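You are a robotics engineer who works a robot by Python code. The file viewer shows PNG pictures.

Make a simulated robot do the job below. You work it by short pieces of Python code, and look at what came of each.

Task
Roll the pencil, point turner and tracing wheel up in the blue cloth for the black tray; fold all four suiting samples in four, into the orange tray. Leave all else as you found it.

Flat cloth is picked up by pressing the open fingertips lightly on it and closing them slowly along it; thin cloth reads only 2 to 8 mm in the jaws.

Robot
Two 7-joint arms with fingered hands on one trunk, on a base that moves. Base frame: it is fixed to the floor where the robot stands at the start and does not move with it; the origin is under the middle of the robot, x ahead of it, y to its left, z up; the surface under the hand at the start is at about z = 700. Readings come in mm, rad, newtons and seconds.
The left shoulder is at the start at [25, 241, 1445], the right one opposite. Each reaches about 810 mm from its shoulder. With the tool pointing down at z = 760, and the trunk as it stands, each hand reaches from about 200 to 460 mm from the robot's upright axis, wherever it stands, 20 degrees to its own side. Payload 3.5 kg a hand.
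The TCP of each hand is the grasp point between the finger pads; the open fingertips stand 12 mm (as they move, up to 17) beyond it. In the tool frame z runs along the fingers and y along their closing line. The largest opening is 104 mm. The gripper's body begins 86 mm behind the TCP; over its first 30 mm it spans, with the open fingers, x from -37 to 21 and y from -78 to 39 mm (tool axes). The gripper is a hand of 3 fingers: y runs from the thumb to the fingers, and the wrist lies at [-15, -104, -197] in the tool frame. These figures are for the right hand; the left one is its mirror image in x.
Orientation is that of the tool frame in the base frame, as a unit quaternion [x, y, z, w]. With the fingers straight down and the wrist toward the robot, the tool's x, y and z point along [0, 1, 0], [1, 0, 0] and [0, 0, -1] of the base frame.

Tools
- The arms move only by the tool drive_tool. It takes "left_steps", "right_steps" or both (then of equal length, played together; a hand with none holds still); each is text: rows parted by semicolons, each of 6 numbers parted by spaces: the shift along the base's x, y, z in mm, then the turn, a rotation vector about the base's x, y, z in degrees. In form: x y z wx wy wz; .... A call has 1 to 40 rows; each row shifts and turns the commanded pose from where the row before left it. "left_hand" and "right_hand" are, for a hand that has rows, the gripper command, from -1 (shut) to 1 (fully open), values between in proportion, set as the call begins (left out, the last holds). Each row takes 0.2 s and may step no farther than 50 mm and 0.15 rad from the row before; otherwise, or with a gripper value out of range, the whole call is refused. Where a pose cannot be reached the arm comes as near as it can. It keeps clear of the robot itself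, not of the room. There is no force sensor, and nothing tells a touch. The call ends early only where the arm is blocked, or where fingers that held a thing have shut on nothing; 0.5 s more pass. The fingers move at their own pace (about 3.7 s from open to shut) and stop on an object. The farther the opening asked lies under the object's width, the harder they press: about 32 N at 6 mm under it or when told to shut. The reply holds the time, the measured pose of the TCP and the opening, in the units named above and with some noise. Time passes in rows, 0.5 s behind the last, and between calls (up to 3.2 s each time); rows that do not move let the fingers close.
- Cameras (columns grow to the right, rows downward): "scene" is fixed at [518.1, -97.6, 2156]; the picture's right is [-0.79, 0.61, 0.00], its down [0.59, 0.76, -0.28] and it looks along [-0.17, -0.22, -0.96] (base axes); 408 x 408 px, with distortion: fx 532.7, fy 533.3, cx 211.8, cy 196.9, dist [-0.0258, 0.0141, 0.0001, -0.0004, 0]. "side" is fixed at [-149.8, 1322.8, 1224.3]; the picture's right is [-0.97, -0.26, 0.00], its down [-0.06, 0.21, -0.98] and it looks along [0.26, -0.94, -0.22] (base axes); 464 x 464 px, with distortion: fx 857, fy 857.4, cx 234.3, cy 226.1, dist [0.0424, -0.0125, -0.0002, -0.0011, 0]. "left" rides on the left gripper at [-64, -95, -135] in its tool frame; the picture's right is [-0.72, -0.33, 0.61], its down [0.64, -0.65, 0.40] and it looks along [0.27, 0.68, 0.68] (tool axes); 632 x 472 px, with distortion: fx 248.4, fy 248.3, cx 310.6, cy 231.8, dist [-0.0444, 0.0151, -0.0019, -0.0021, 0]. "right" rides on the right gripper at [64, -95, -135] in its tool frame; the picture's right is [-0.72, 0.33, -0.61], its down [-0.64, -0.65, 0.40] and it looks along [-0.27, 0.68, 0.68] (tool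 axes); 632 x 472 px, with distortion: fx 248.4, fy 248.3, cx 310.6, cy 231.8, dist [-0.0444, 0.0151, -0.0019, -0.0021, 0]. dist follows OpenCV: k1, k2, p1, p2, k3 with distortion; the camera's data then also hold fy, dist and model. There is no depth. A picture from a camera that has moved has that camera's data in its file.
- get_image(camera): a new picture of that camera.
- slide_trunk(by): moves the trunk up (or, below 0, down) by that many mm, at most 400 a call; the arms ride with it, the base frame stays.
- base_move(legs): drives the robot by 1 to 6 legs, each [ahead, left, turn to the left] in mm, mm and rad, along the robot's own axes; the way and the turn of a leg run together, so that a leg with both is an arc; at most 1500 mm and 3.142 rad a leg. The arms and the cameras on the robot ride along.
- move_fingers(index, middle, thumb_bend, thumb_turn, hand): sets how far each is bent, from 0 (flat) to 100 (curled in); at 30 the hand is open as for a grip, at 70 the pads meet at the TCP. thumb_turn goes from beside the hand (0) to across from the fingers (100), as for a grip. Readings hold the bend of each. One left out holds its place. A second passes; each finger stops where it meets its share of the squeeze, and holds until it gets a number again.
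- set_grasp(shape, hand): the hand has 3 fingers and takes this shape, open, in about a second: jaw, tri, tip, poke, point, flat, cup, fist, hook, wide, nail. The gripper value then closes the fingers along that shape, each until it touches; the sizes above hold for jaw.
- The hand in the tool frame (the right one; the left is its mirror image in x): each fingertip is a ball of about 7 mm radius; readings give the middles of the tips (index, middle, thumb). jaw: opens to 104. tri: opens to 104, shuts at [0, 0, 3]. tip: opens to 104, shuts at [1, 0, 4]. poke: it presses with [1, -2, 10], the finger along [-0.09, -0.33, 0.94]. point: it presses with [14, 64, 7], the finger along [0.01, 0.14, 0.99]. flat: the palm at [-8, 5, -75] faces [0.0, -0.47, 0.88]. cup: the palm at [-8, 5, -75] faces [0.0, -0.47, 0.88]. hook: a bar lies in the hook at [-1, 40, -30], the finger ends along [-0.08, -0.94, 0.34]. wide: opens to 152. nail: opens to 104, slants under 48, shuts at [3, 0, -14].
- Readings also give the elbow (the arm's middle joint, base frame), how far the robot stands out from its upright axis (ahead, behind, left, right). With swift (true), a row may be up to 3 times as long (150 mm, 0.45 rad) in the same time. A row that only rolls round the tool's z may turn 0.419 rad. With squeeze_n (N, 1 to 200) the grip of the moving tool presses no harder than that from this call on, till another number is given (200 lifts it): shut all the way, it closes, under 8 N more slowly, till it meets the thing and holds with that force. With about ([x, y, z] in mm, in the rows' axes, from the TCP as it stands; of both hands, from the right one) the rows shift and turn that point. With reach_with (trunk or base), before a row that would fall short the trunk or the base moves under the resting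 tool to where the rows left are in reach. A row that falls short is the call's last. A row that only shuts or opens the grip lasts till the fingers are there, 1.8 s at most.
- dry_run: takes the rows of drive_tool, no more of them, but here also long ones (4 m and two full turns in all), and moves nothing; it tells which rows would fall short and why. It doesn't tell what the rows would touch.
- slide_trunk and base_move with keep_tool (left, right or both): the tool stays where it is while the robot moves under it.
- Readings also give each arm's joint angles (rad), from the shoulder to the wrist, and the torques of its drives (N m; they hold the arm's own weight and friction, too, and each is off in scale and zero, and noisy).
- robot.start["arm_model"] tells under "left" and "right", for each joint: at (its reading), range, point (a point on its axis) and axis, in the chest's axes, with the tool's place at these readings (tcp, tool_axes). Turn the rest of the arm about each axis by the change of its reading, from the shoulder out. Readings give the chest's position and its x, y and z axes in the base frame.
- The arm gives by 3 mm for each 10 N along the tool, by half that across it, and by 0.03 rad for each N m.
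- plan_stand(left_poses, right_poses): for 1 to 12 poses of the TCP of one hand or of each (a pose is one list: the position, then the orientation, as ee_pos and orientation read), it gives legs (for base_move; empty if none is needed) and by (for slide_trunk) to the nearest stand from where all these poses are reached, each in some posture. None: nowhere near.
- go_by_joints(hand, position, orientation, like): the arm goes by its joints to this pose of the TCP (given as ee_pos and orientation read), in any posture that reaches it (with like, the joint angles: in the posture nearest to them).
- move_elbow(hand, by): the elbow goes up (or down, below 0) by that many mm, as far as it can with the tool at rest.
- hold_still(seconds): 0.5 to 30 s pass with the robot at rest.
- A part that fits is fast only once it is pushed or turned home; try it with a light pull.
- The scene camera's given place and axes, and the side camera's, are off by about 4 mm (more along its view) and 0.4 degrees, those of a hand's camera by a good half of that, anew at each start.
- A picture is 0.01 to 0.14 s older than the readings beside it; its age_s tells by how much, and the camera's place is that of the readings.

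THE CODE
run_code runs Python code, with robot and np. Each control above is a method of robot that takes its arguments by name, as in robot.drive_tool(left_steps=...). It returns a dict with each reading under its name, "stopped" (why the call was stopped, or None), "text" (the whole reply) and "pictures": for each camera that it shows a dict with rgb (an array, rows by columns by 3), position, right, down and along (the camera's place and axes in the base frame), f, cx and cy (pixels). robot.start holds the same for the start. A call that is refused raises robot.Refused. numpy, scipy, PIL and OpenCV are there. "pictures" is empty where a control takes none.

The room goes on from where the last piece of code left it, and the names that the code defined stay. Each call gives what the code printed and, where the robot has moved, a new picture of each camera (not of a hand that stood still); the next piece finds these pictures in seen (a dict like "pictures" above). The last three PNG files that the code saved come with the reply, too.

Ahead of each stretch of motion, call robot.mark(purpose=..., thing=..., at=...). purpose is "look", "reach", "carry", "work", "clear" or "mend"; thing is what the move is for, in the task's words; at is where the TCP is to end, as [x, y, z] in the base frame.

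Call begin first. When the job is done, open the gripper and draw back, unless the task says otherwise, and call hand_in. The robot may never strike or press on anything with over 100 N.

Request:
begin()

```text
The code runs in /workdir/runs/start0.
t: 0.0
left_ee_pos: [345.9, -14.4, 926.8]
left_orientation: [0.708, 0.706, -0.001, -0.001]
left_width: 103.7
left_shape: jaw
left_bend: [30.0, 30.0, 30.0, 97.0]
left_fingertips: [[-5.4, 57.9, 2.8], [10.5, 59.2, 4.1], [-0.4, -59.0, 1.5]]
left_joint angles: [0.295, 0.12, -1.169, 1.546, -0.298, -1.304, 1.236]
left_joint torques: [6.29, -3.82, 1.61, 4.94, -0.45, 0.21, 0.05]
left_elbow: [120.0, 250.0, 1157.0]
right_ee_pos: [443.2, -367.4, 927.9]
right_orientation: [0.707, 0.707, 0.0, 0.0]
right_width: 103.7
right_shape: jaw
right_bend: [30.0, 30.0, 30.0, 97.0]
right_fingertips: [[6.1, 58.0, 3.0], [-10.3, 58.6, 4.7], [1.0, -58.8, 1.4]]
right_joint angles: [0.082, 0.62, -0.274, 1.464, 0.483, -0.759, 0.232]
right_joint torques: [6.98, 7.51, 3.65, 5.61, 0.15, 0.39, 0.18]
right_elbow: [70.0, -409.0, 1197.0]
trunk travel left (down, up): [-539.0, 215.0]
robot x, y, heading: [-1.9, -0.2, 0.002]
stands out: [520.0, 240.0, 320.0, 480.0]
chest position: [5.0, 0.0, 1445.2]
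chest axes: [[0.9999, 0.0, -0.0138], [0.0, 1.0, 0.0], [0.0138, 0.0, 0.9999]]
at 0 s; pictures: scene, right, left, side
```

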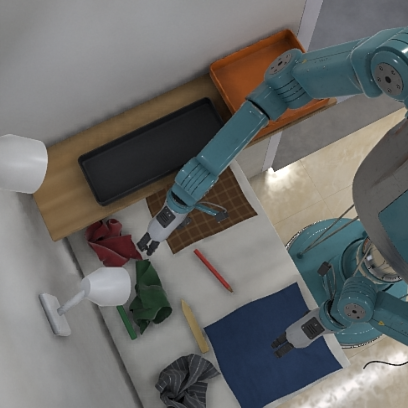

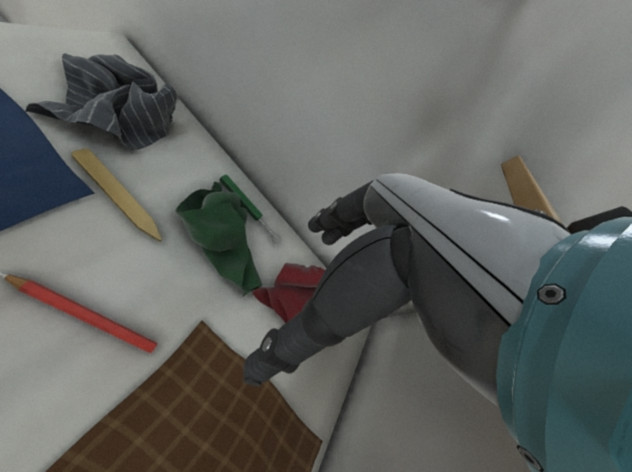

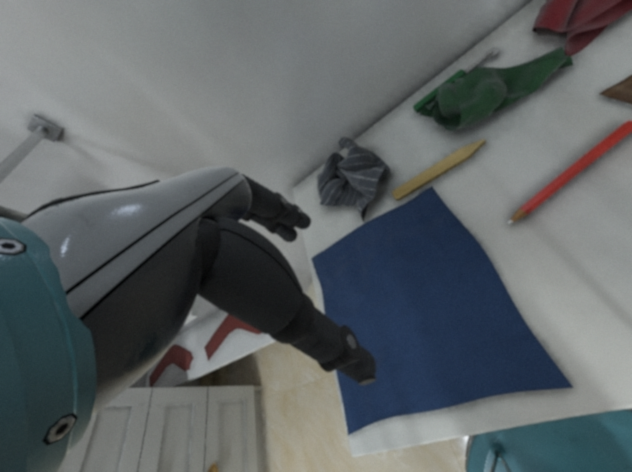

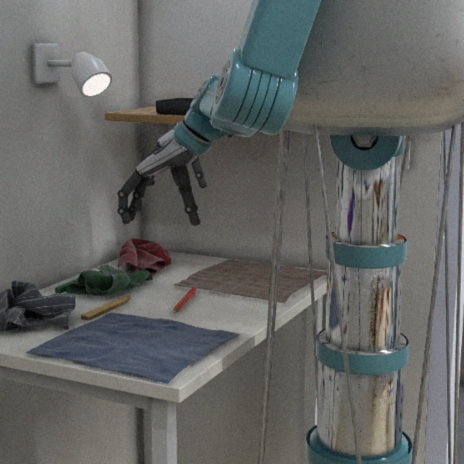

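```python
import cv2, json
from PIL import Image
from scipy.spatial.transform import Rotation as Rot
S=robot.start
print(S.keys())
for k,p in S['pictures'].items():
    print(k,{a:(b if a!='rgb' else b.shape) for a,b in p.items()})
print(S['arm_model'])
def save(p,name,scale=2,crop=None):
    im=p['rgb'] if isinstance(p,dict) else p
    if crop: im=im[crop[1]:crop[3],crop[0]:crop[2]]
    im=cv2.resize(im,None,fx=scale,fy=scale,interpolation=cv2.INTER_CUBIC)
    Image.fromarray(im).save(name)
save(S['pictures']['scene'],'a.png',3)
save(S['pictures']['side'],'b.png',3)
save(S['pictures']['right'],'c.png',2)
```

```text
dict_keys(['stopped', 'text', 't', 'left_ee_pos', 'left_orientation', 'left_width', 'left_shape', 'left_bend', 'left_fingertips', 'left_joint angles', 'left_joint torques', 'left_elbow', 'right_ee_pos', 'right_orientation', 'right_width', 'right_shape', 'right_bend', 'right_fingertips', 'right_joint angles', 'right_joint torques', 'right_elbow', 'trunk travel left (down, up)', 'robot x, y, heading', 'stands out', 'chest position', 'chest axes', 'pictures', 'arm_model'])
scene {'position': array([ 518.1,  -97.6, 2156. ]), 'right': array([-0.7907,  0.6122,  0.    ]), 'down': array([ 0.5881,  0.7595, -0.2781]), 'along': array([-0.1703, -0.2199, -0.9606]), 'f': 532.7, 'cx': 211.8, 'cy': 196.9, 'fy': 533.3, 'dist': array([-0.0258,  0.0141,  0.0001, -0.0004,  0.    ]), 'model': 'radial', 'age_s': 0.113, 'rgb': (408, 408, 3)}
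right {'position': array([ 350. , -302.5, 1063.4]), 'right': array([ 0.3266, -0.7189,  0.6137]), 'down': array([-0.6525, -0.6412, -0.4038]), 'along': array([ 0.6837, -0.2685, -0.6785]), 'f': 248.4, 'cx': 310.6, 'cy': 231.8, 'fy': 248.3, 'dist': array([-0.0444,  0.0151, -0.0019, -0.0021,  0.    ]), 'model': 'radial', 'age_s': 0.028, 'rgb': (472, 632, 3)}
left {'position': array([ 251.3,  -78.4, 1062.2]), 'right': array([-0.3273, -0.7189, -0.6133]), 'down': array([-0.6527,  0.6414, -0.4034]), 'along': array([ 0.6832,  0.2682, -0.6792]), 'f': 248.4, 'cx': 310.6, 'cy': 231.8, 'fy': 248.3, 'dist': array([-0.0444,  0.0151, -0.0019, -0.0021,  0.    ]), 'model': 'radial', 'age_s': 0.031, 'rgb': (472, 632, 3)}
side {'position': array([-149.8, 1322.8, 1224.3]), 'right': array([-0.9651, -0.2618,  0.    ]), 'down': array([-0.0571,  0.2106, -0.9759]), 'along': array([ 0.2555, -0.9419, -0.2182]), 'f': 857.0, 'cx': 234.3, 'cy': 226.1, 'fy': 857.4, 'dist': array([ 0.0424, -0.0125, -0.0002, -0.0011,  0.    ]), 'model': 'radial', 'age_s': 0.093, 'rgb': (464, 464, 3)}
{'left': {'at': [0.29444, 0.1199, -1.17007, 1.54706, -0.29897, -1.30359, 1.23499], 'range': [[-1.15192, 2.96706], [-0.40143, 2.56563], [-2.56563, 2.56563], [0.03491, 2.51327], [-2.86234, 2.86234], [-2.00713, 2.00713], [-3.00197, 3.00197]], 'point': [[20.0, 173.5, 0.0], [20.0, 240.5, 0.0], [46.1, 251.3, -86.0], [118.5, 250.3, -286.3], [163.2, 173.2, -314.9], [241.2, 0.7, -317.7], [274.8, 0.7, -361.2]], 'axis': [[0.0, -1.0, 0.0], [0.957, 0.0, 0.2901], [-0.288, -0.1196, 0.9501], [-0.8676, -0.3873, -0.3118], [-0.412, 0.9111, 0.0147], [-0.7472, -0.3285, -0.5778], [-0.6118, 0.0003, 0.791]], 'slides': [False, False, False, False, False, False, False], 'tcp': [348.1, -14.4, -513.6], 'tool_axes': [[0.0011, 1.0, 0.0005], [0.9999, -0.0011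, 0.0126], [0.0126, 0.0005, -0.9999]]}, 'right': {'at': [0.08238, 0.61889, -0.27437, 1.46485, 0.48346, -0.75939, 0.23161], 'range': [[-1.15192, 2.96706], [-0.40143, 2.56563], [-2.56563, 2.56563], [0.03491, 2.51327], [-2.86234, 2.86234], [-2.00713, 2.00713], [-3.00197, 3.00197]], 'point': [[20.0, -173.5, 0.0], [20.0, -240.5, 0.0], [26.1, -293.0, -73.4], [68.1, -409.2, -247.0], [153.9, -412.3, -284.5], [338.2, -382.4, -315.3], [371.9, -382.4, -358.8]], 'axis': [[0.0, -1.0, 0.0], [-0.9966, 0.0, -0.0822], [0.067, -0.5802, -0.8118], [0.224, -0.7841, 0.5788], [0.9739, 0.158, -0.1628], [0.1815, -0.9732, 0.1411], [0.6126, -0.0003, -0.7904]], 'slides': [False, False, False, False, False, False, False], 'tcp': [445.3, -367.4, -511.2], 'tool_axes': [[0.0, 1.0, -0.0004], [0.9999, 0.0, 0.0135], [0.0135, -0.0004, -0.9999]]}}
at 0 s; pictures: a.png, b.png, c.png
```

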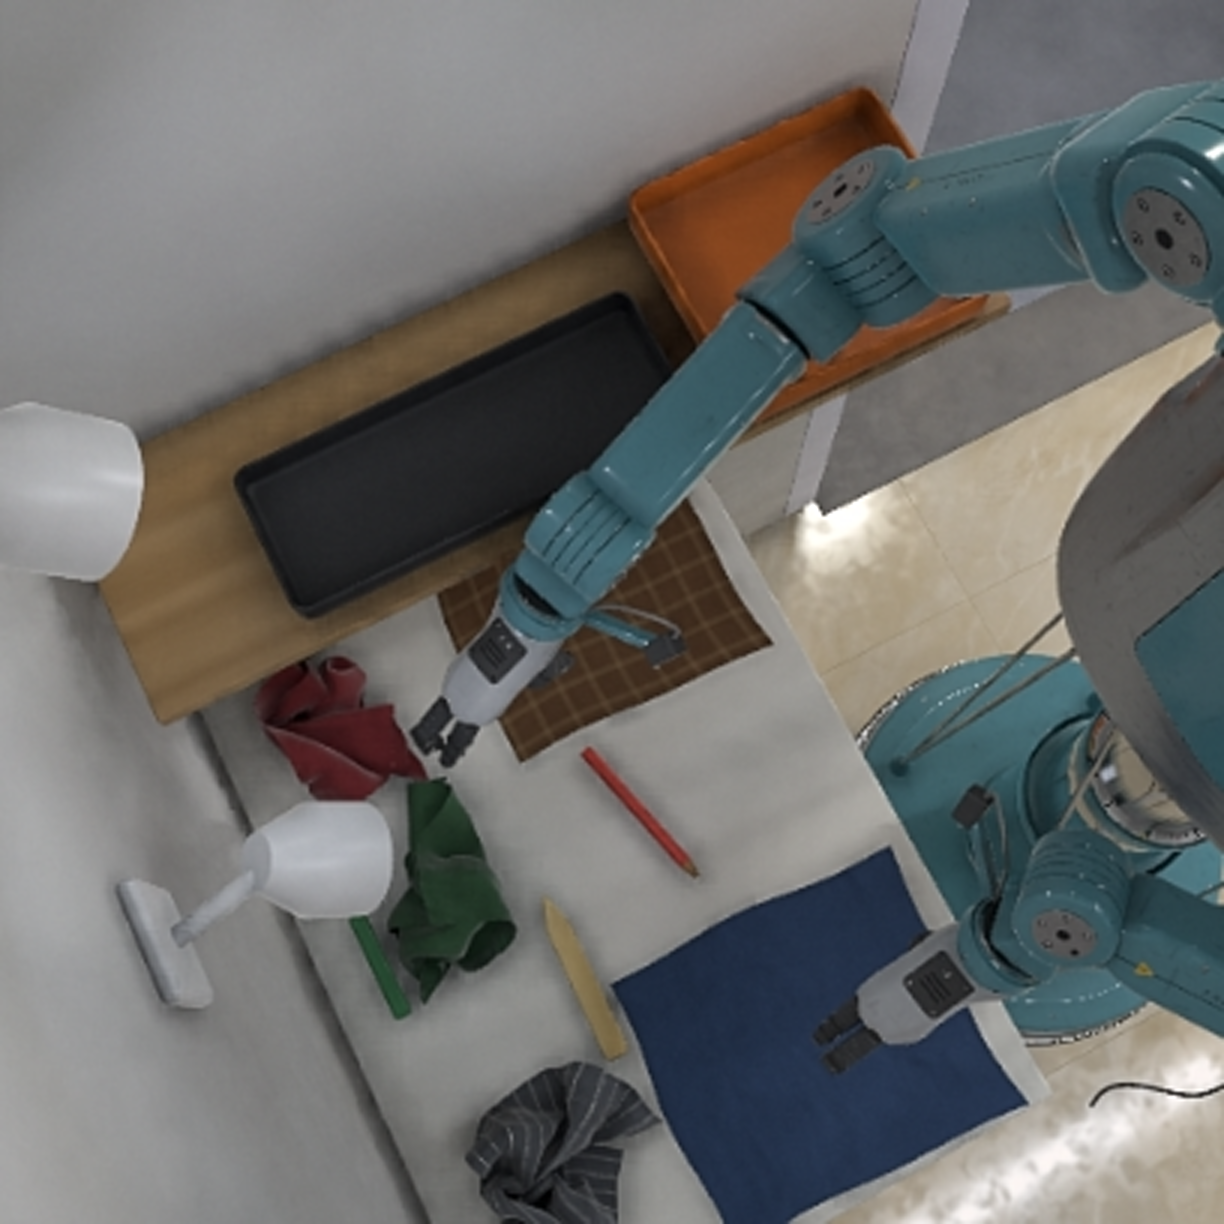

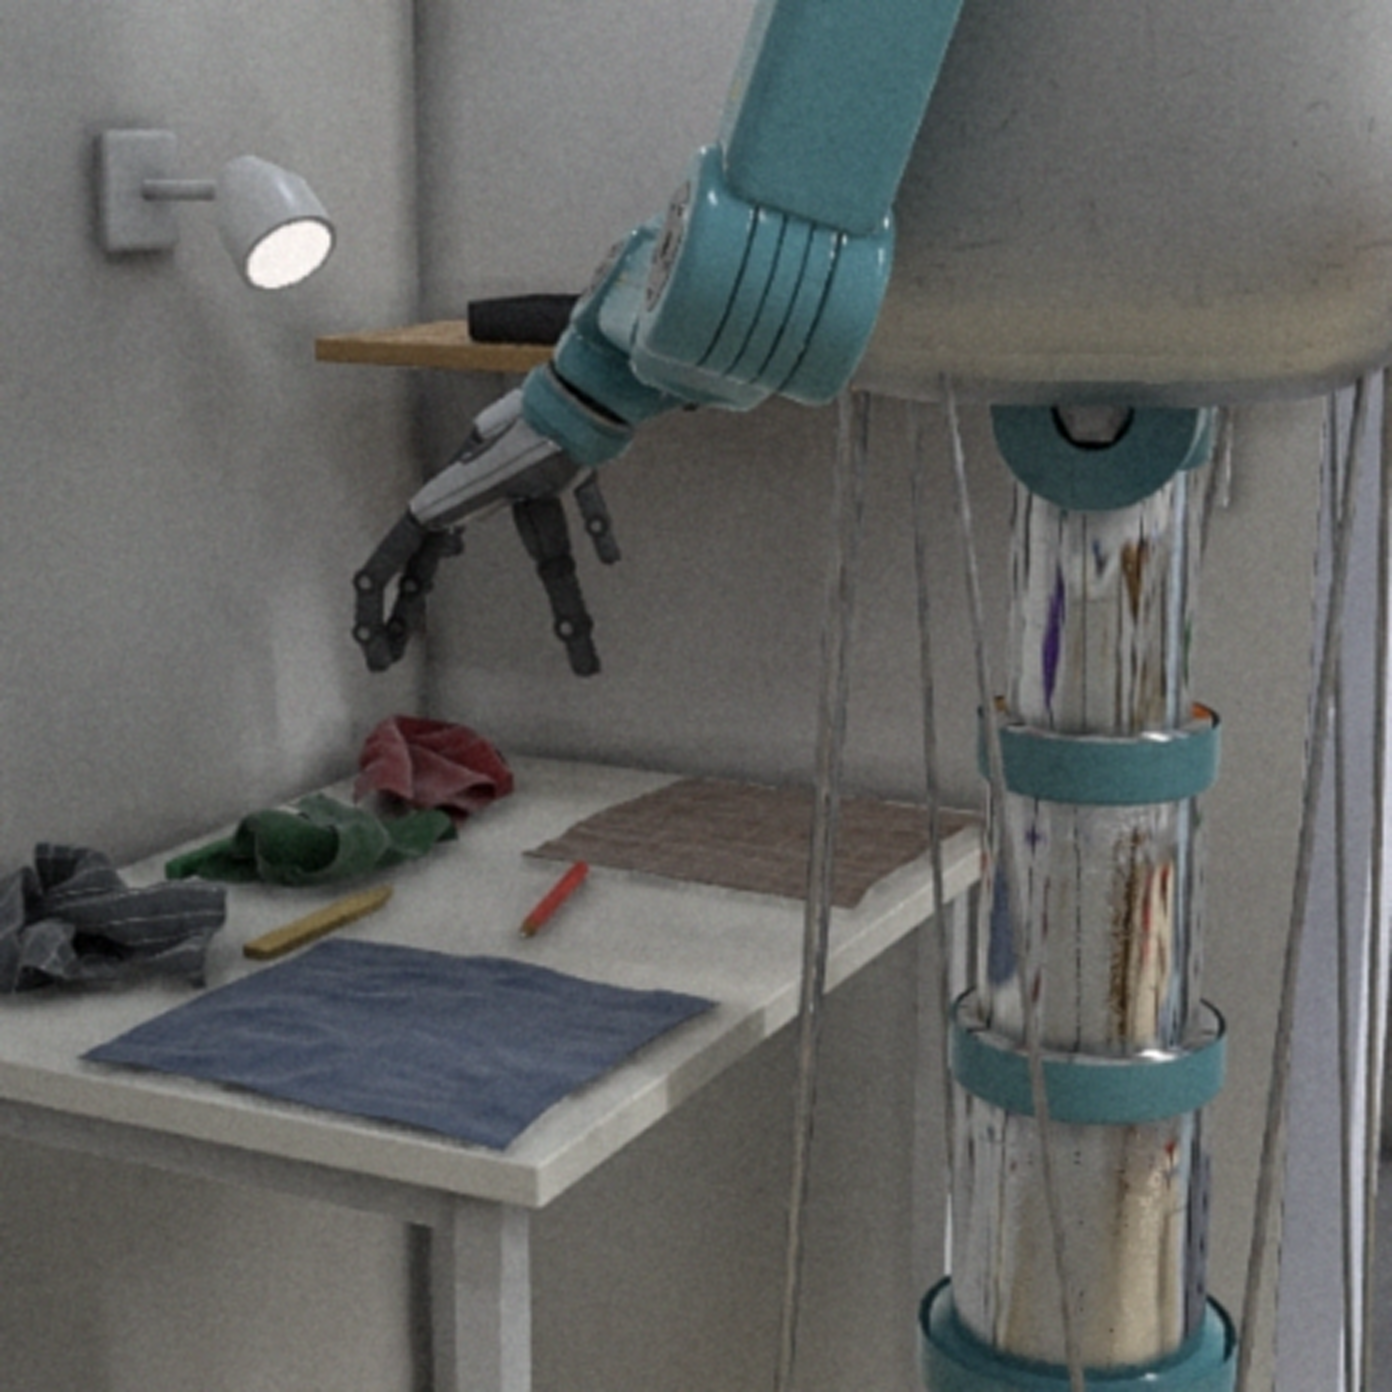

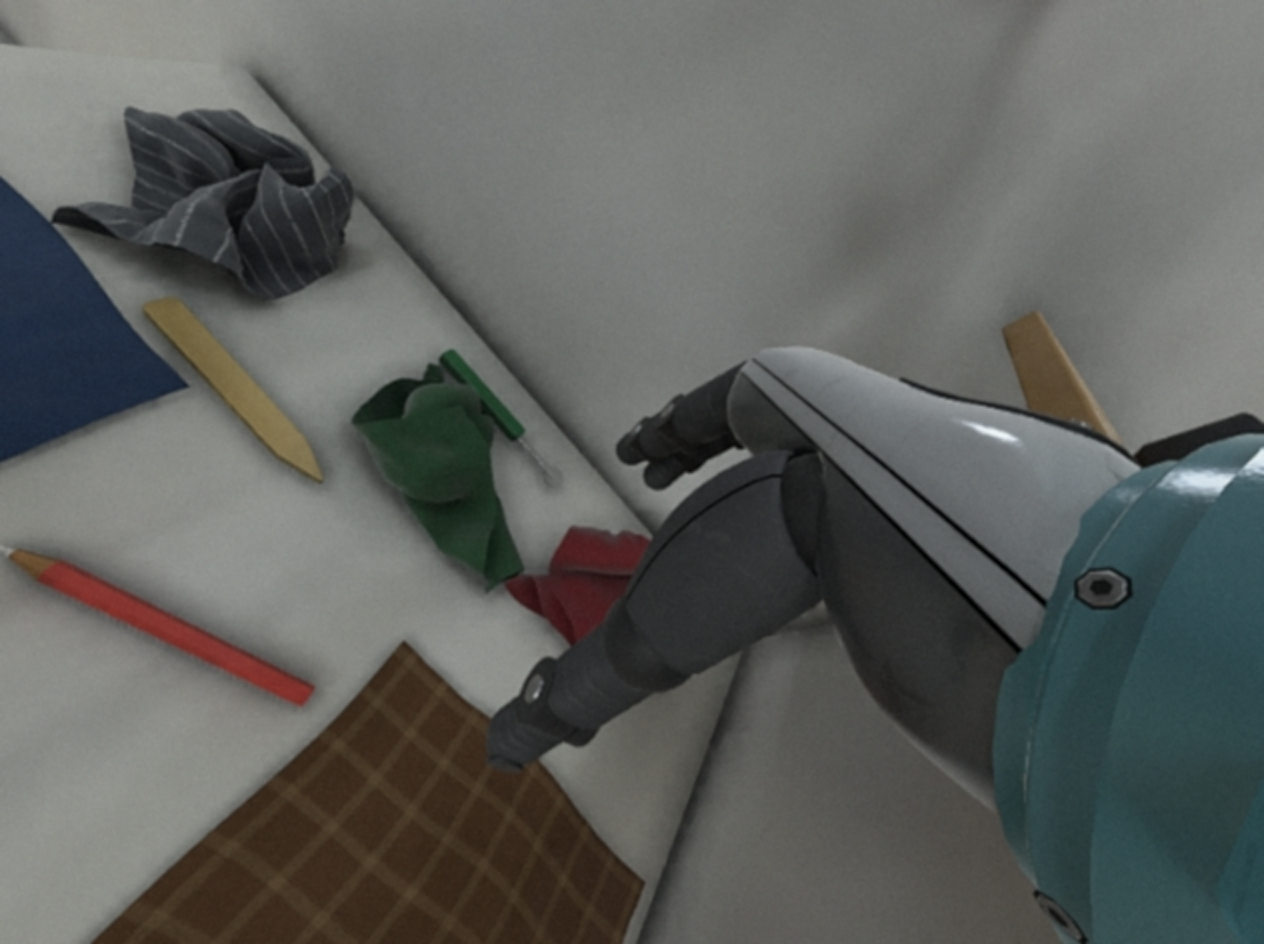

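```python
def Kof(p): return np.array([[p['f'],0,p['cx']],[0,p.get('fy',p['f']),p['cy']],[0,0,1]])
def Rof(p): return np.array([p['right'],p['down'],p['along']])
def ray(p,u,v):
    xy=cv2.undistortPointsIter(np.array([[[u,v]]],float),Kof(p),np.array(p['dist'],float),None,None,(cv2.TERM_CRITERIA_COUNT,50,0))[0,0]
    d=Rof(p).T@np.array([xy[0],xy[1],1]); return np.array(p['position'],float),d/np.linalg.norm(d)
def onz(p,u,v,z):
    o,d=ray(p,u,v); return o+d*(z-o[2])/d[2]
def proj(p,P):
    P=np.atleast_2d(np.array(P,float)); c=(P-np.array(p['position']))@Rof(p).T
    x=c[:,0]/c[:,2]; y=c[:,1]/c[:,2]; k1,k2,p1,p2,k3=p['dist']; r2=x*x+y*y
    f=1+k1*r2+k2*r2*r2+k3*r2**3
    xd=x*f+2*p1*x*y+p2*(r2+2*x*x); yd=y*f+p1*(r2+2*y*y)+2*p2*x*y
    uv=np.stack([p['f']*xd+p['cx'],p.get('fy',p['f'])*yd+p['cy']],1)
    uv[(c[:,2]<=1)|(r2>4)]=-1e4
    return uv
def tri(*obs):
    A=np.zeros((3,3));b=np.zeros(3);rs=[]
    for p,u,v in obs:
        o,d=ray(p,u,v);M=np.eye(3)-np.outer(d,d);A+=M;b+=M@o;rs.append((o,M))
    X=np.linalg.solve(A,b); return X.round(1),[round(float(np.linalg.norm(M@(X-o))),1) for o,M in rs]
def top(p,z,xr=(150,800),yr=(-700,250),s=1.3,name=None,grid=50,pts=None):
    # picture up = +x, left = +y
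    H=int((xr[1]-xr[0])*s);W=int((yr[1]-yr[0])*s)
    X=xr[1]-(np.arange(H))/s;Y=yr[1]-(np.arange(W))/s
    XX,YY=np.meshgrid(X,Y,indexing='ij')
    uv=proj(p,np.stack([XX.ravel(),YY.ravel(),np.full(XX.size,z)],1)).astype(np.float32)
    im=cv2.remap(p['rgb'],uv[:,0].reshape(H,W),uv[:,1].reshape(H,W),cv2.INTER_CUBIC)
    im=np.ascontiguousarray(im)
    if grid:
        ov=im.copy()
        for x in range(int(np.ceil(xr[0]/grid))*grid,int(xr[1])+1,grid):
            r=int(round((xr[1]-x)*s));cv2.line(ov,(0,r),(W,r),(255,255,0),1)
        for y in range(int(np.ceil(yr[0]/grid))*grid,int(yr[1])+1,grid):
            c=int(round((yr[1]-y)*s));cv2.line(ov,(c,0),(c,H),(255,255,0),1)
        im=cv2.addWeighted(ov,0.25,im,0.75,0)
        for x in range(int(np.ceil(xr[0]/grid))*grid,int(xr[1])+1,grid):
            r=int(round((xr[1]-x)*s));cv2.putText(im,str(x),(2,r-2),cv2.FONT_HERSHEY_SIMPLEX,0.4,(255,255,0),1)
        for y in range(int(np.ceil(yr[0]/grid))*grid,int(yr[1])+1,grid):
            c=int(round((yr[1]-y)*s));cv2.putText(im,str(y),(c+2,12),cv2.FONT_HERSHEY_SIMPLEX,0.4,(255,255,0),1)
    if pts is not None:
        for q in pts: cv2.circle(im,(int(round((yr[1]-q[1])*s)),int(round((xr[1]-q[0])*s))),3,(255,0,255),-1)
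    if name: Image.fromarray(im).save(name)
    return im
P0=S['pictures'];sc,sd,R0,L0=P0['scene'],P0['side'],P0['right'],P0['left']
print('blue far right',tri((sc,612/3,985/3),(sd,335/3,938/3),(R0,94.5,193),(L0,432,186)))
print('blue far right',tri((R0,94.5,193),(L0,432,186)))
print('blue near right',tri((sc,891/3,846/3),(sd,720/3,1002/3),(L0,572,387)))
print('blue near left',tri((sc,1029/3,1104/3),(sd,505/3,1148/3),(L0,348,434)))
print('brown far left',tri((sc,522/3,763/3),(sd,524/3,854/3),(R0,202,320),(L0,600,94)))
print('brown far left',tri((R0,202,320),(L0,600,94)))
print('turner tip',tri((R0,161,241),(L0,486,141)))
print('shelf corner',tri((sc,163/3,722/3),(sd,317/3,340/3)))
print('black tray corner',tri((sc,303/3,614/3),(sd,470/3,302/3)))
top(sc,700,name='a.png');top(R0,700,name='b.png');top(L0,700,name='c.png')
```

```text
blue far right (array([ 502.3, -157.2,  699.3]), [3.6, 6.0, 4.0, 5.9])
blue far right (array([ 501.3, -158.9,  709.5]), [0.4, 0.4])
blue near right (array([225.5, -99.9, 695.9]), [2.8, 0.4, 2.9])
blue near left (array([275.6, 147.5, 698.2]), [2.5, 1.2, 3.2])
brown far left (array([ 446.2, -365.1,  700.8]), [2.9, 6.8, 5.1, 6.3])
brown far left (array([ 445.7, -361. ,  714.1]), [1.5, 1.5])
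turner tip (array([ 500.2, -255.3,  712.4]), [1.0, 1.0])
shelf corner (array([ 642.3, -479.7, 1049.5]), [2.3, 2.3])
black tray corner (array([ 518.3, -473.8, 1080.6]), [3.2, 3.2])
at 0 s; pictures: a.png, b.png, c.png
```

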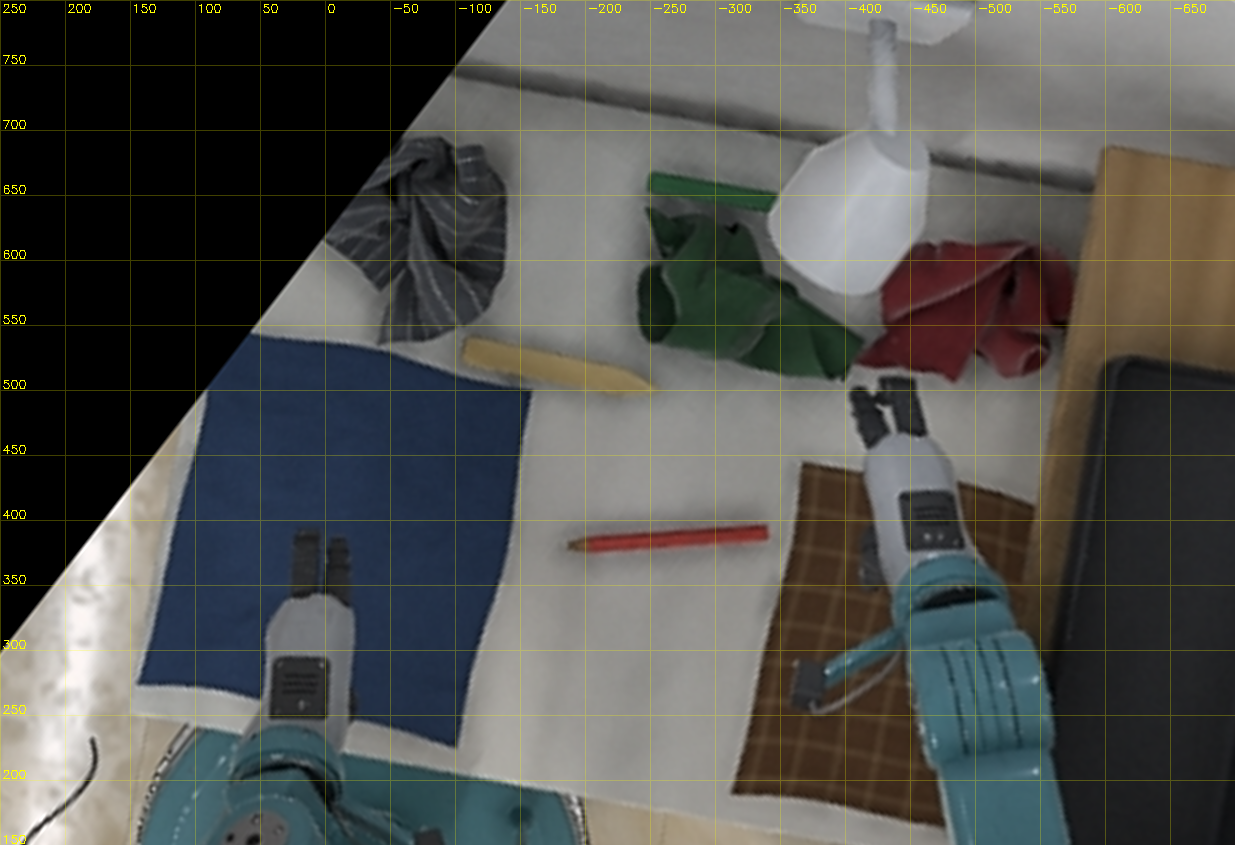

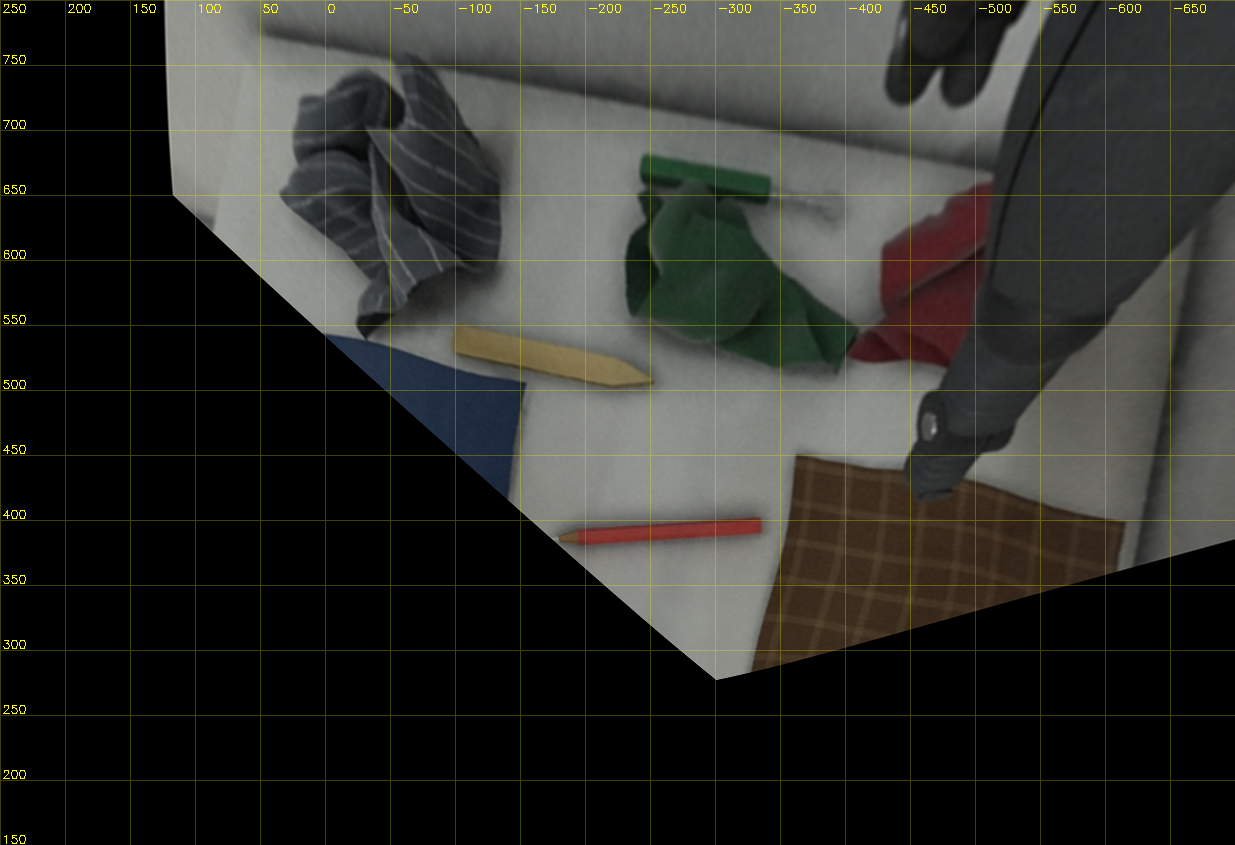

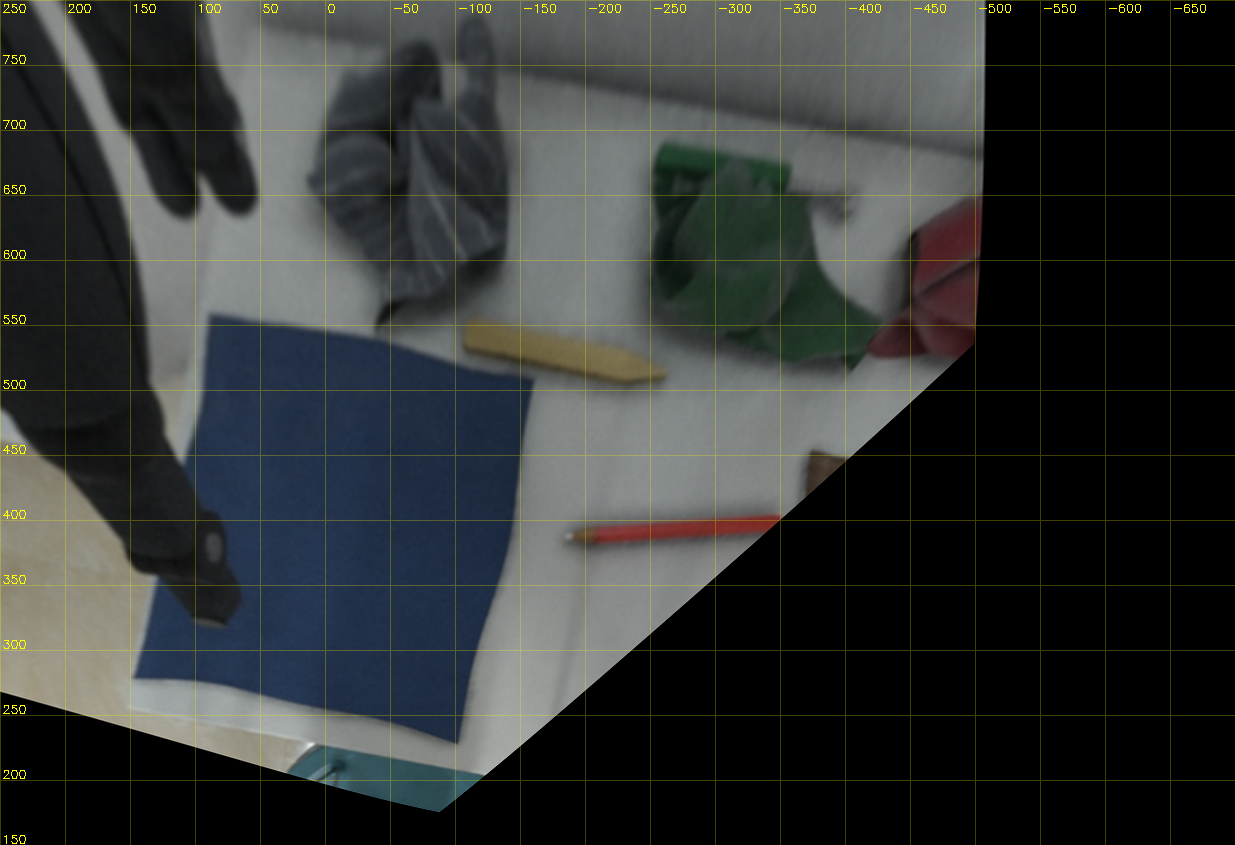

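```python
import time
top(sc,1050,xr=(-100,720),yr=(-800,-200),s=1.5,name='a.png')
top(sd,1050,xr=(-100,720),yr=(-800,-200),s=1.5)
print('lamp rim centre',tri((sc,385/3,860/3),(sd,290/3,252/3)))
print('lamp plate',tri((sc,175/3,935/3),(sd,145/3,188/3)))
for nm,uv in dict(o1=(629,198),o2=(866,86),o3=(990,305),b1=(235,478),b2=(622,292),b3=(305,617)).items():
    print(nm,onz(sc,uv[0]/3,uv[1]/3,1078).round())
for nm,uv in dict(s1=(163,722),s2=(1010,305),s3=(630,220),s4=(140,445)).items():
    print(nm,onz(sc,uv[0]/3,uv[1]/3,1050).round())
save(L0,'b.png',2)
r=robot.dry_run(right_steps="200 70 -220 0 0 -10")
print(r['text'])
print(robot.plan_stand(right_poses=[[655,-300,710,0.766,0.643,0,0],[390,-260,710,0.707,0.707,0,0],[300,0,710,0.766,0.643,0,0]])['text'])
```

```text
lamp rim centre (array([ 572.8, -289.4, 1126.2]), [0.8, 0.8])
lamp plate (array([ 696.6, -324. , 1165.7]), [1.1, 1.1])
o1 [ 141. -592. 1078.]
o2 [ -64. -557. 1078.]
o3 [ -16. -358. 1078.]
b1 [ 503. -587. 1078.]
b2 [ 194. -533. 1078.]
b3 [ 521. -471. 1078.]
s1 [ 644. -479. 1050.]
s2 [ -42. -355. 1050.]
s3 [ 143. -589. 1050.]
s4 [ 544. -665. 1050.]
right hand would fall short: row 1 (row 1: the arm is stretched; short by 176.0 mm and 0.087 rad; the last pose is in reach with the trunk moved by -300.0 mm; with reach_with the robot looks for a place from which the rows are in reach)
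right fingertips at the last pose, as now bent (base frame): [[701.0, -302.0, 705.0], [699.0, -318.0, 704.0], [585.0, -287.0, 706.0]]
legs: [[75.0, -75.0, 0.0], [0.0, 0.0, 0.262]]
by: -200.0
at 0 s; pictures: scene, side, a.png, b.png
```

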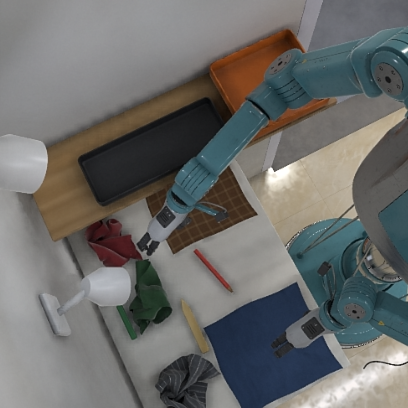

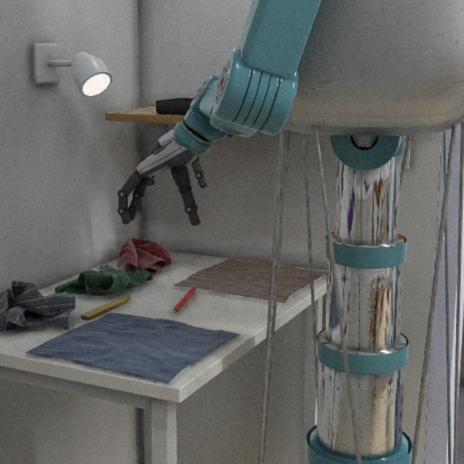

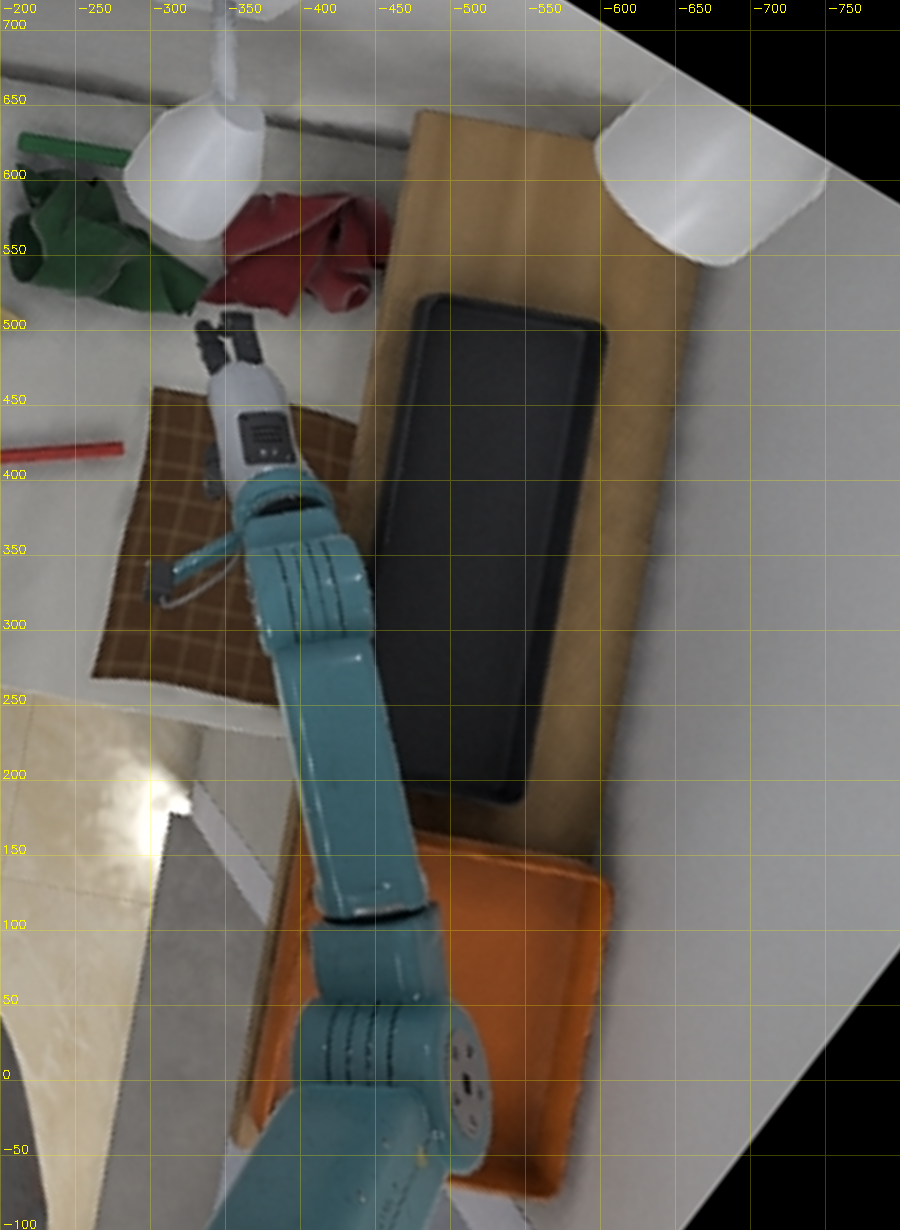

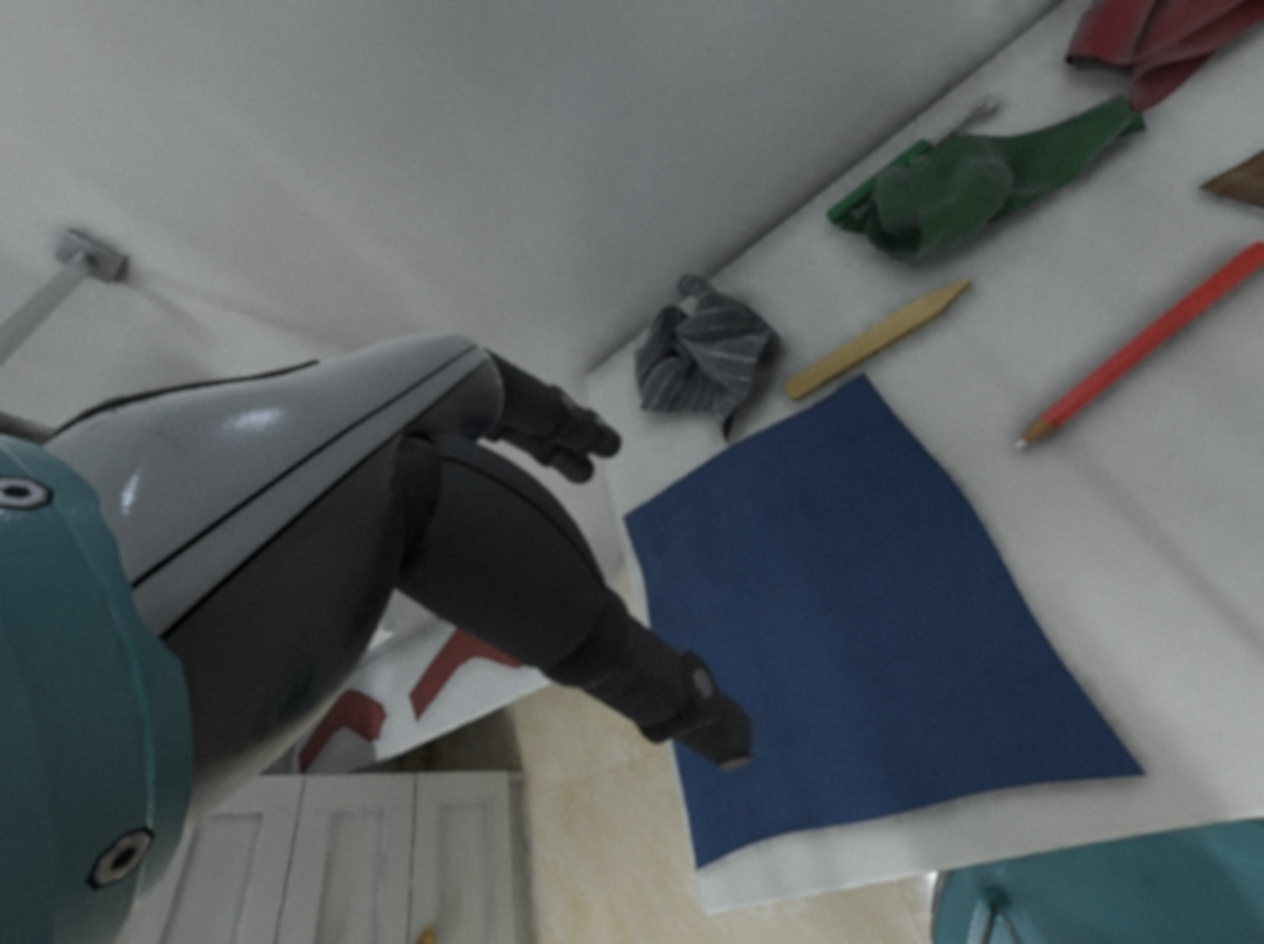

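```python
from scipy.spatial.transform import Slerp
from scipy.optimize import least_squares
TH=np.radians(-10.4)
RT=Rot.from_euler('z',TH); MT=RT.as_matrix()
def B(p): return MT@np.array(p,float)           # table -> base
def T(p): return MT.T@np.array(p,float)          # base -> table
RD=Rot.from_matrix(np.array([[0,1,0],[1,0,0],[0,0,-1]],float))
def ori(yaw=0,pitch=0,roll=0):   # in table frame; pitch>0 : fingers point ahead
    return Rot.from_euler('ZYX',[yaw,-pitch,roll],degrees=True)*RD
def ypr(R):
    a=(R*RD.inv()).as_euler('ZYX',degrees=True); return np.array([a[0],-a[1],a[2]])
def camT(p):
    q=dict(p)
    for k in('position','right','down','along'): q[k]=T(p[k])
    return q
last={k:v for k,v in S.items()}
cmd={}
def meas(h,r=None):
    r=r or last
    return T(r[h+'_ee_pos']),RT.inv()*Rot.from_quat(r[h+'_orientation'])
def sync(hs=('left','right')):
    for h in hs: cmd[h]=meas(h)
sync()
def status(hs=('left','right')):
    for h in hs:
        p,R=meas(h)
        print(h,'pos',p.round(1),'ypr',ypr(R).round(1),'err',(p-cmd[h][0]).round(1),'w',last[h+'_width'],'elbow',T(last[h+'_elbow']).round(),'q',np.round(last[h+'_joint angles'],2))
    b=last['robot x, y, heading'];print('t',last['t'],'base',T([b[0],b[1],0])[:2].round(),round(np.degrees(b[2]-TH),1),'chest',T(last['chest position']).round(),'stopped',last['stopped'])
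AM=S['arm_model']
def fk(h,q,cp=None,cR=None):
    m=AM[h];R=np.eye(3);t=np.zeros(3);pts=[]
    for i in range(7):
        p=np.array(m['point'][i]);a=np.array(m['axis'][i]);a=a/np.linalg.norm(a)
        pts.append(R@p+t)
        Ri=cv2.Rodrigues(a*(q[i]-m['at'][i]))[0]
        t=R@(p-Ri@p)+t;R=R@Ri
    tcp=R@np.array(m['tcp'])+t;Rt=R@np.array(m['tool_axes']).T
    pts=np.array(pts)
    if cp is not None: return cR@tcp+cp,cR@Rt,pts@cR.T+cp
    return tcp,Rt,pts
def chest(r=None):
    r=r or last
    return T(r['chest position']),MT.T@np.array(r['chest axes']).T
def chest_at(u,v,hd,dz):
    R=Rot.from_euler('z',hd,degrees=True).as_matrix()
    return np.array([u,v,1445+dz])+R@np.array([7,0,0]),R
def ik(h,p,R,q0,ch,w=0.3):
    rg=np.array(AM[h]['range']);Rm=R.as_matrix();q0=np.clip(np.array(q0,float),rg[:,0]+.01,rg[:,1]-.01)
    def f(q):
        t,Rt,_=fk(h,q,*ch)
        return np.r_[t-p,200*cv2.Rodrigues(Rt@Rm.T)[0].ravel(),w*(q-q0)]
    s=least_squares(f,q0,bounds=(rg[:,0],rg[:,1]))
    return s.x,np.linalg.norm(s.fun[:6]),fk(h,s.x,*ch)[2]
for h in('left','right'):
    t,R,pts=fk(h,last[h+'_joint angles'],*chest());print(t.round(),meas(h)[0].round(),pts.round())
status()
for st in [(30,110,10,-260),(50,110,0,-280),(20,120,10,-280)]:
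    ch=chest_at(*st);q=last['right_joint angles'];print(st)
    for p in [(430,-185,850),(698,-185,710),(430,-100,800),(320,66,712),(546,-82,710),(431,-185,710)]:
        q,e,pts=ik('right',np.array(p,float),ori(),q,ch);print(p,round(e,1),'elb',pts[3].round(),q.round(2))
print(tri((camT(sc),1058/3,560/3),(camT(sd),860/3,200/3)))
print([onz(camT(sc),1058/3,560/3,z).round() for z in(1150,1250,1350)])
top(camT(sc),703,xr=(100,800),yr=(-600,300),name='a.png');top(camT(R0),703,xr=(100,800),yr=(-600,300),name='b.png');top(camT(L0),703,xr=(100,800),yr=(-600,300),name='c.png')
```

```text
[343.  49. 927.] [343.  48. 927.] [[  -7.  175. 1445.]
 [ -19.  241. 1445.]
 [   4.  256. 1359.]
 [  73.  268. 1157.]
 [ 130.  200. 1128.]
 [ 238.   45. 1124.]
 [ 271.   51. 1080.]]
[ 502. -282.  928.] [ 502. -281.  928.] [[  56. -166. 1445.]
 [  68. -232. 1445.]
 [  82. -283. 1372.]
 [ 142. -390. 1197.]
 [ 227. -378. 1159.]
 [ 402. -316. 1125.]
 [ 435. -310. 1081.]]
left pos [342.8  48.3 926.8] ypr [10.2 -0.2 -0. ] err [0. 0. 0.] w 103.7 elbow [  73.  268. 1157.] q [ 0.3   0.12 -1.17  1.55 -0.3  -1.3   1.24]
right pos [ 502.2 -281.4  927.9] ypr [10.4 -0.   0. ] err [0. 0. 0.] w 103.7 elbow [ 143. -390. 1197.] q [ 0.08  0.62 -0.27  1.46  0.48 -0.76  0.23]
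t 0.0 base [-2. -1.] 10.5 chest [5.000e+00 1.000e+00 1.445e+03] stopped None
(30, 110, 10, -260)
(430, -185, 850) 0.0 elb [ 101. -360.  997.] [-0.35  0.88  0.12  2.35  0.49 -1.32  0.7 ]
(698, -185, 710) 0.0 elb [ 330. -183.  999.] [ 0.76  0.36 -0.21  0.56  0.44 -0.69 -0.03]
(430, -100, 800) 0.0 elb [ 159. -339.  983.] [-0.02  0.88 -0.49  2.28  0.2  -1.35  1.03]
(320, 66, 712) 0.0 elb [ 135. -217.  900.] [ 0.02  0.42 -1.06  2.07 -0.4  -1.52  1.27]
(546, -82, 710) 0.0 elb [ 235. -278.  964.] [ 0.37  0.69 -0.78  1.62  0.23 -1.02  0.97]
(431, -185, 710) 0.0 elb [ 145. -376. 1027.] [-0.14  1.08 -0.58  1.98  0.13 -0.85  1.2 ]
(50, 110, 0, -280)
(430, -185, 850) 0.0 elb [ 105. -341.  949.] [-0.    0.78 -0.13  2.33  0.5  -1.47  0.59]
(698, -185, 710) 0.0 elb [ 336. -174. 1014.] [ 0.95  0.18 -0.34  0.34  0.45 -0.63 -0.1 ]
(430, -100, 800) 0.0 elb [ 191. -361. 1004.] [ 0.55  0.95 -1.08  2.26  0.31 -1.35  1.21]
(320, 66, 712) 0.0 elb [ 221. -229.  917.] [ 0.53  0.42 -1.6   2.08 -0.13 -1.66  1.59]
(546, -82, 710) 0.0 elb [ 272. -298. 1004.] [ 0.86  0.68 -1.44  1.59  0.37 -0.97  1.25]
(431, -185, 710) 0.0 elb [ 160. -389. 1030.] [ 0.49  1.11 -1.23  1.99  0.2  -0.89  1.29]
(20, 120, 10, -280)
(430, -185, 850) 0.0 elb [ 101. -353.  982.] [-0.31  0.9   0.18  2.34  0.57 -1.35  0.67]
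(698, -185, 710) 0.0 elb [ 327. -176.  990.] [ 0.81  0.37 -0.19  0.55  0.45 -0.72 -0.07]
(430, -100, 800) 0.0 elb [ 146. -326.  958.] [-0.04  0.85 -0.36  2.3   0.27 -1.39  0.93]
(320, 66, 712) 0.0 elb [ 117. -209.  879.] [-0.02  0.42 -0.97  2.14 -0.38 -1.54  1.18]
(546, -82, 710) 0.0 elb [ 213. -257.  930.] [ 0.3   0.62 -0.57  1.64  0.24 -1.08  0.78]
(431, -185, 710) 0.0 elb [ 123. -366. 1003.] [-0.23  1.05 -0.39  2.    0.24 -0.88  1.04]
(array([ 167.6, -138.8, 1177.3]), [21.2, 21.2])
[array([ 136., -152., 1150.]), array([ 175., -137., 1250.]), array([ 214., -122., 1350.])]
at 0 s; pictures: a.png, b.png, c.png
```

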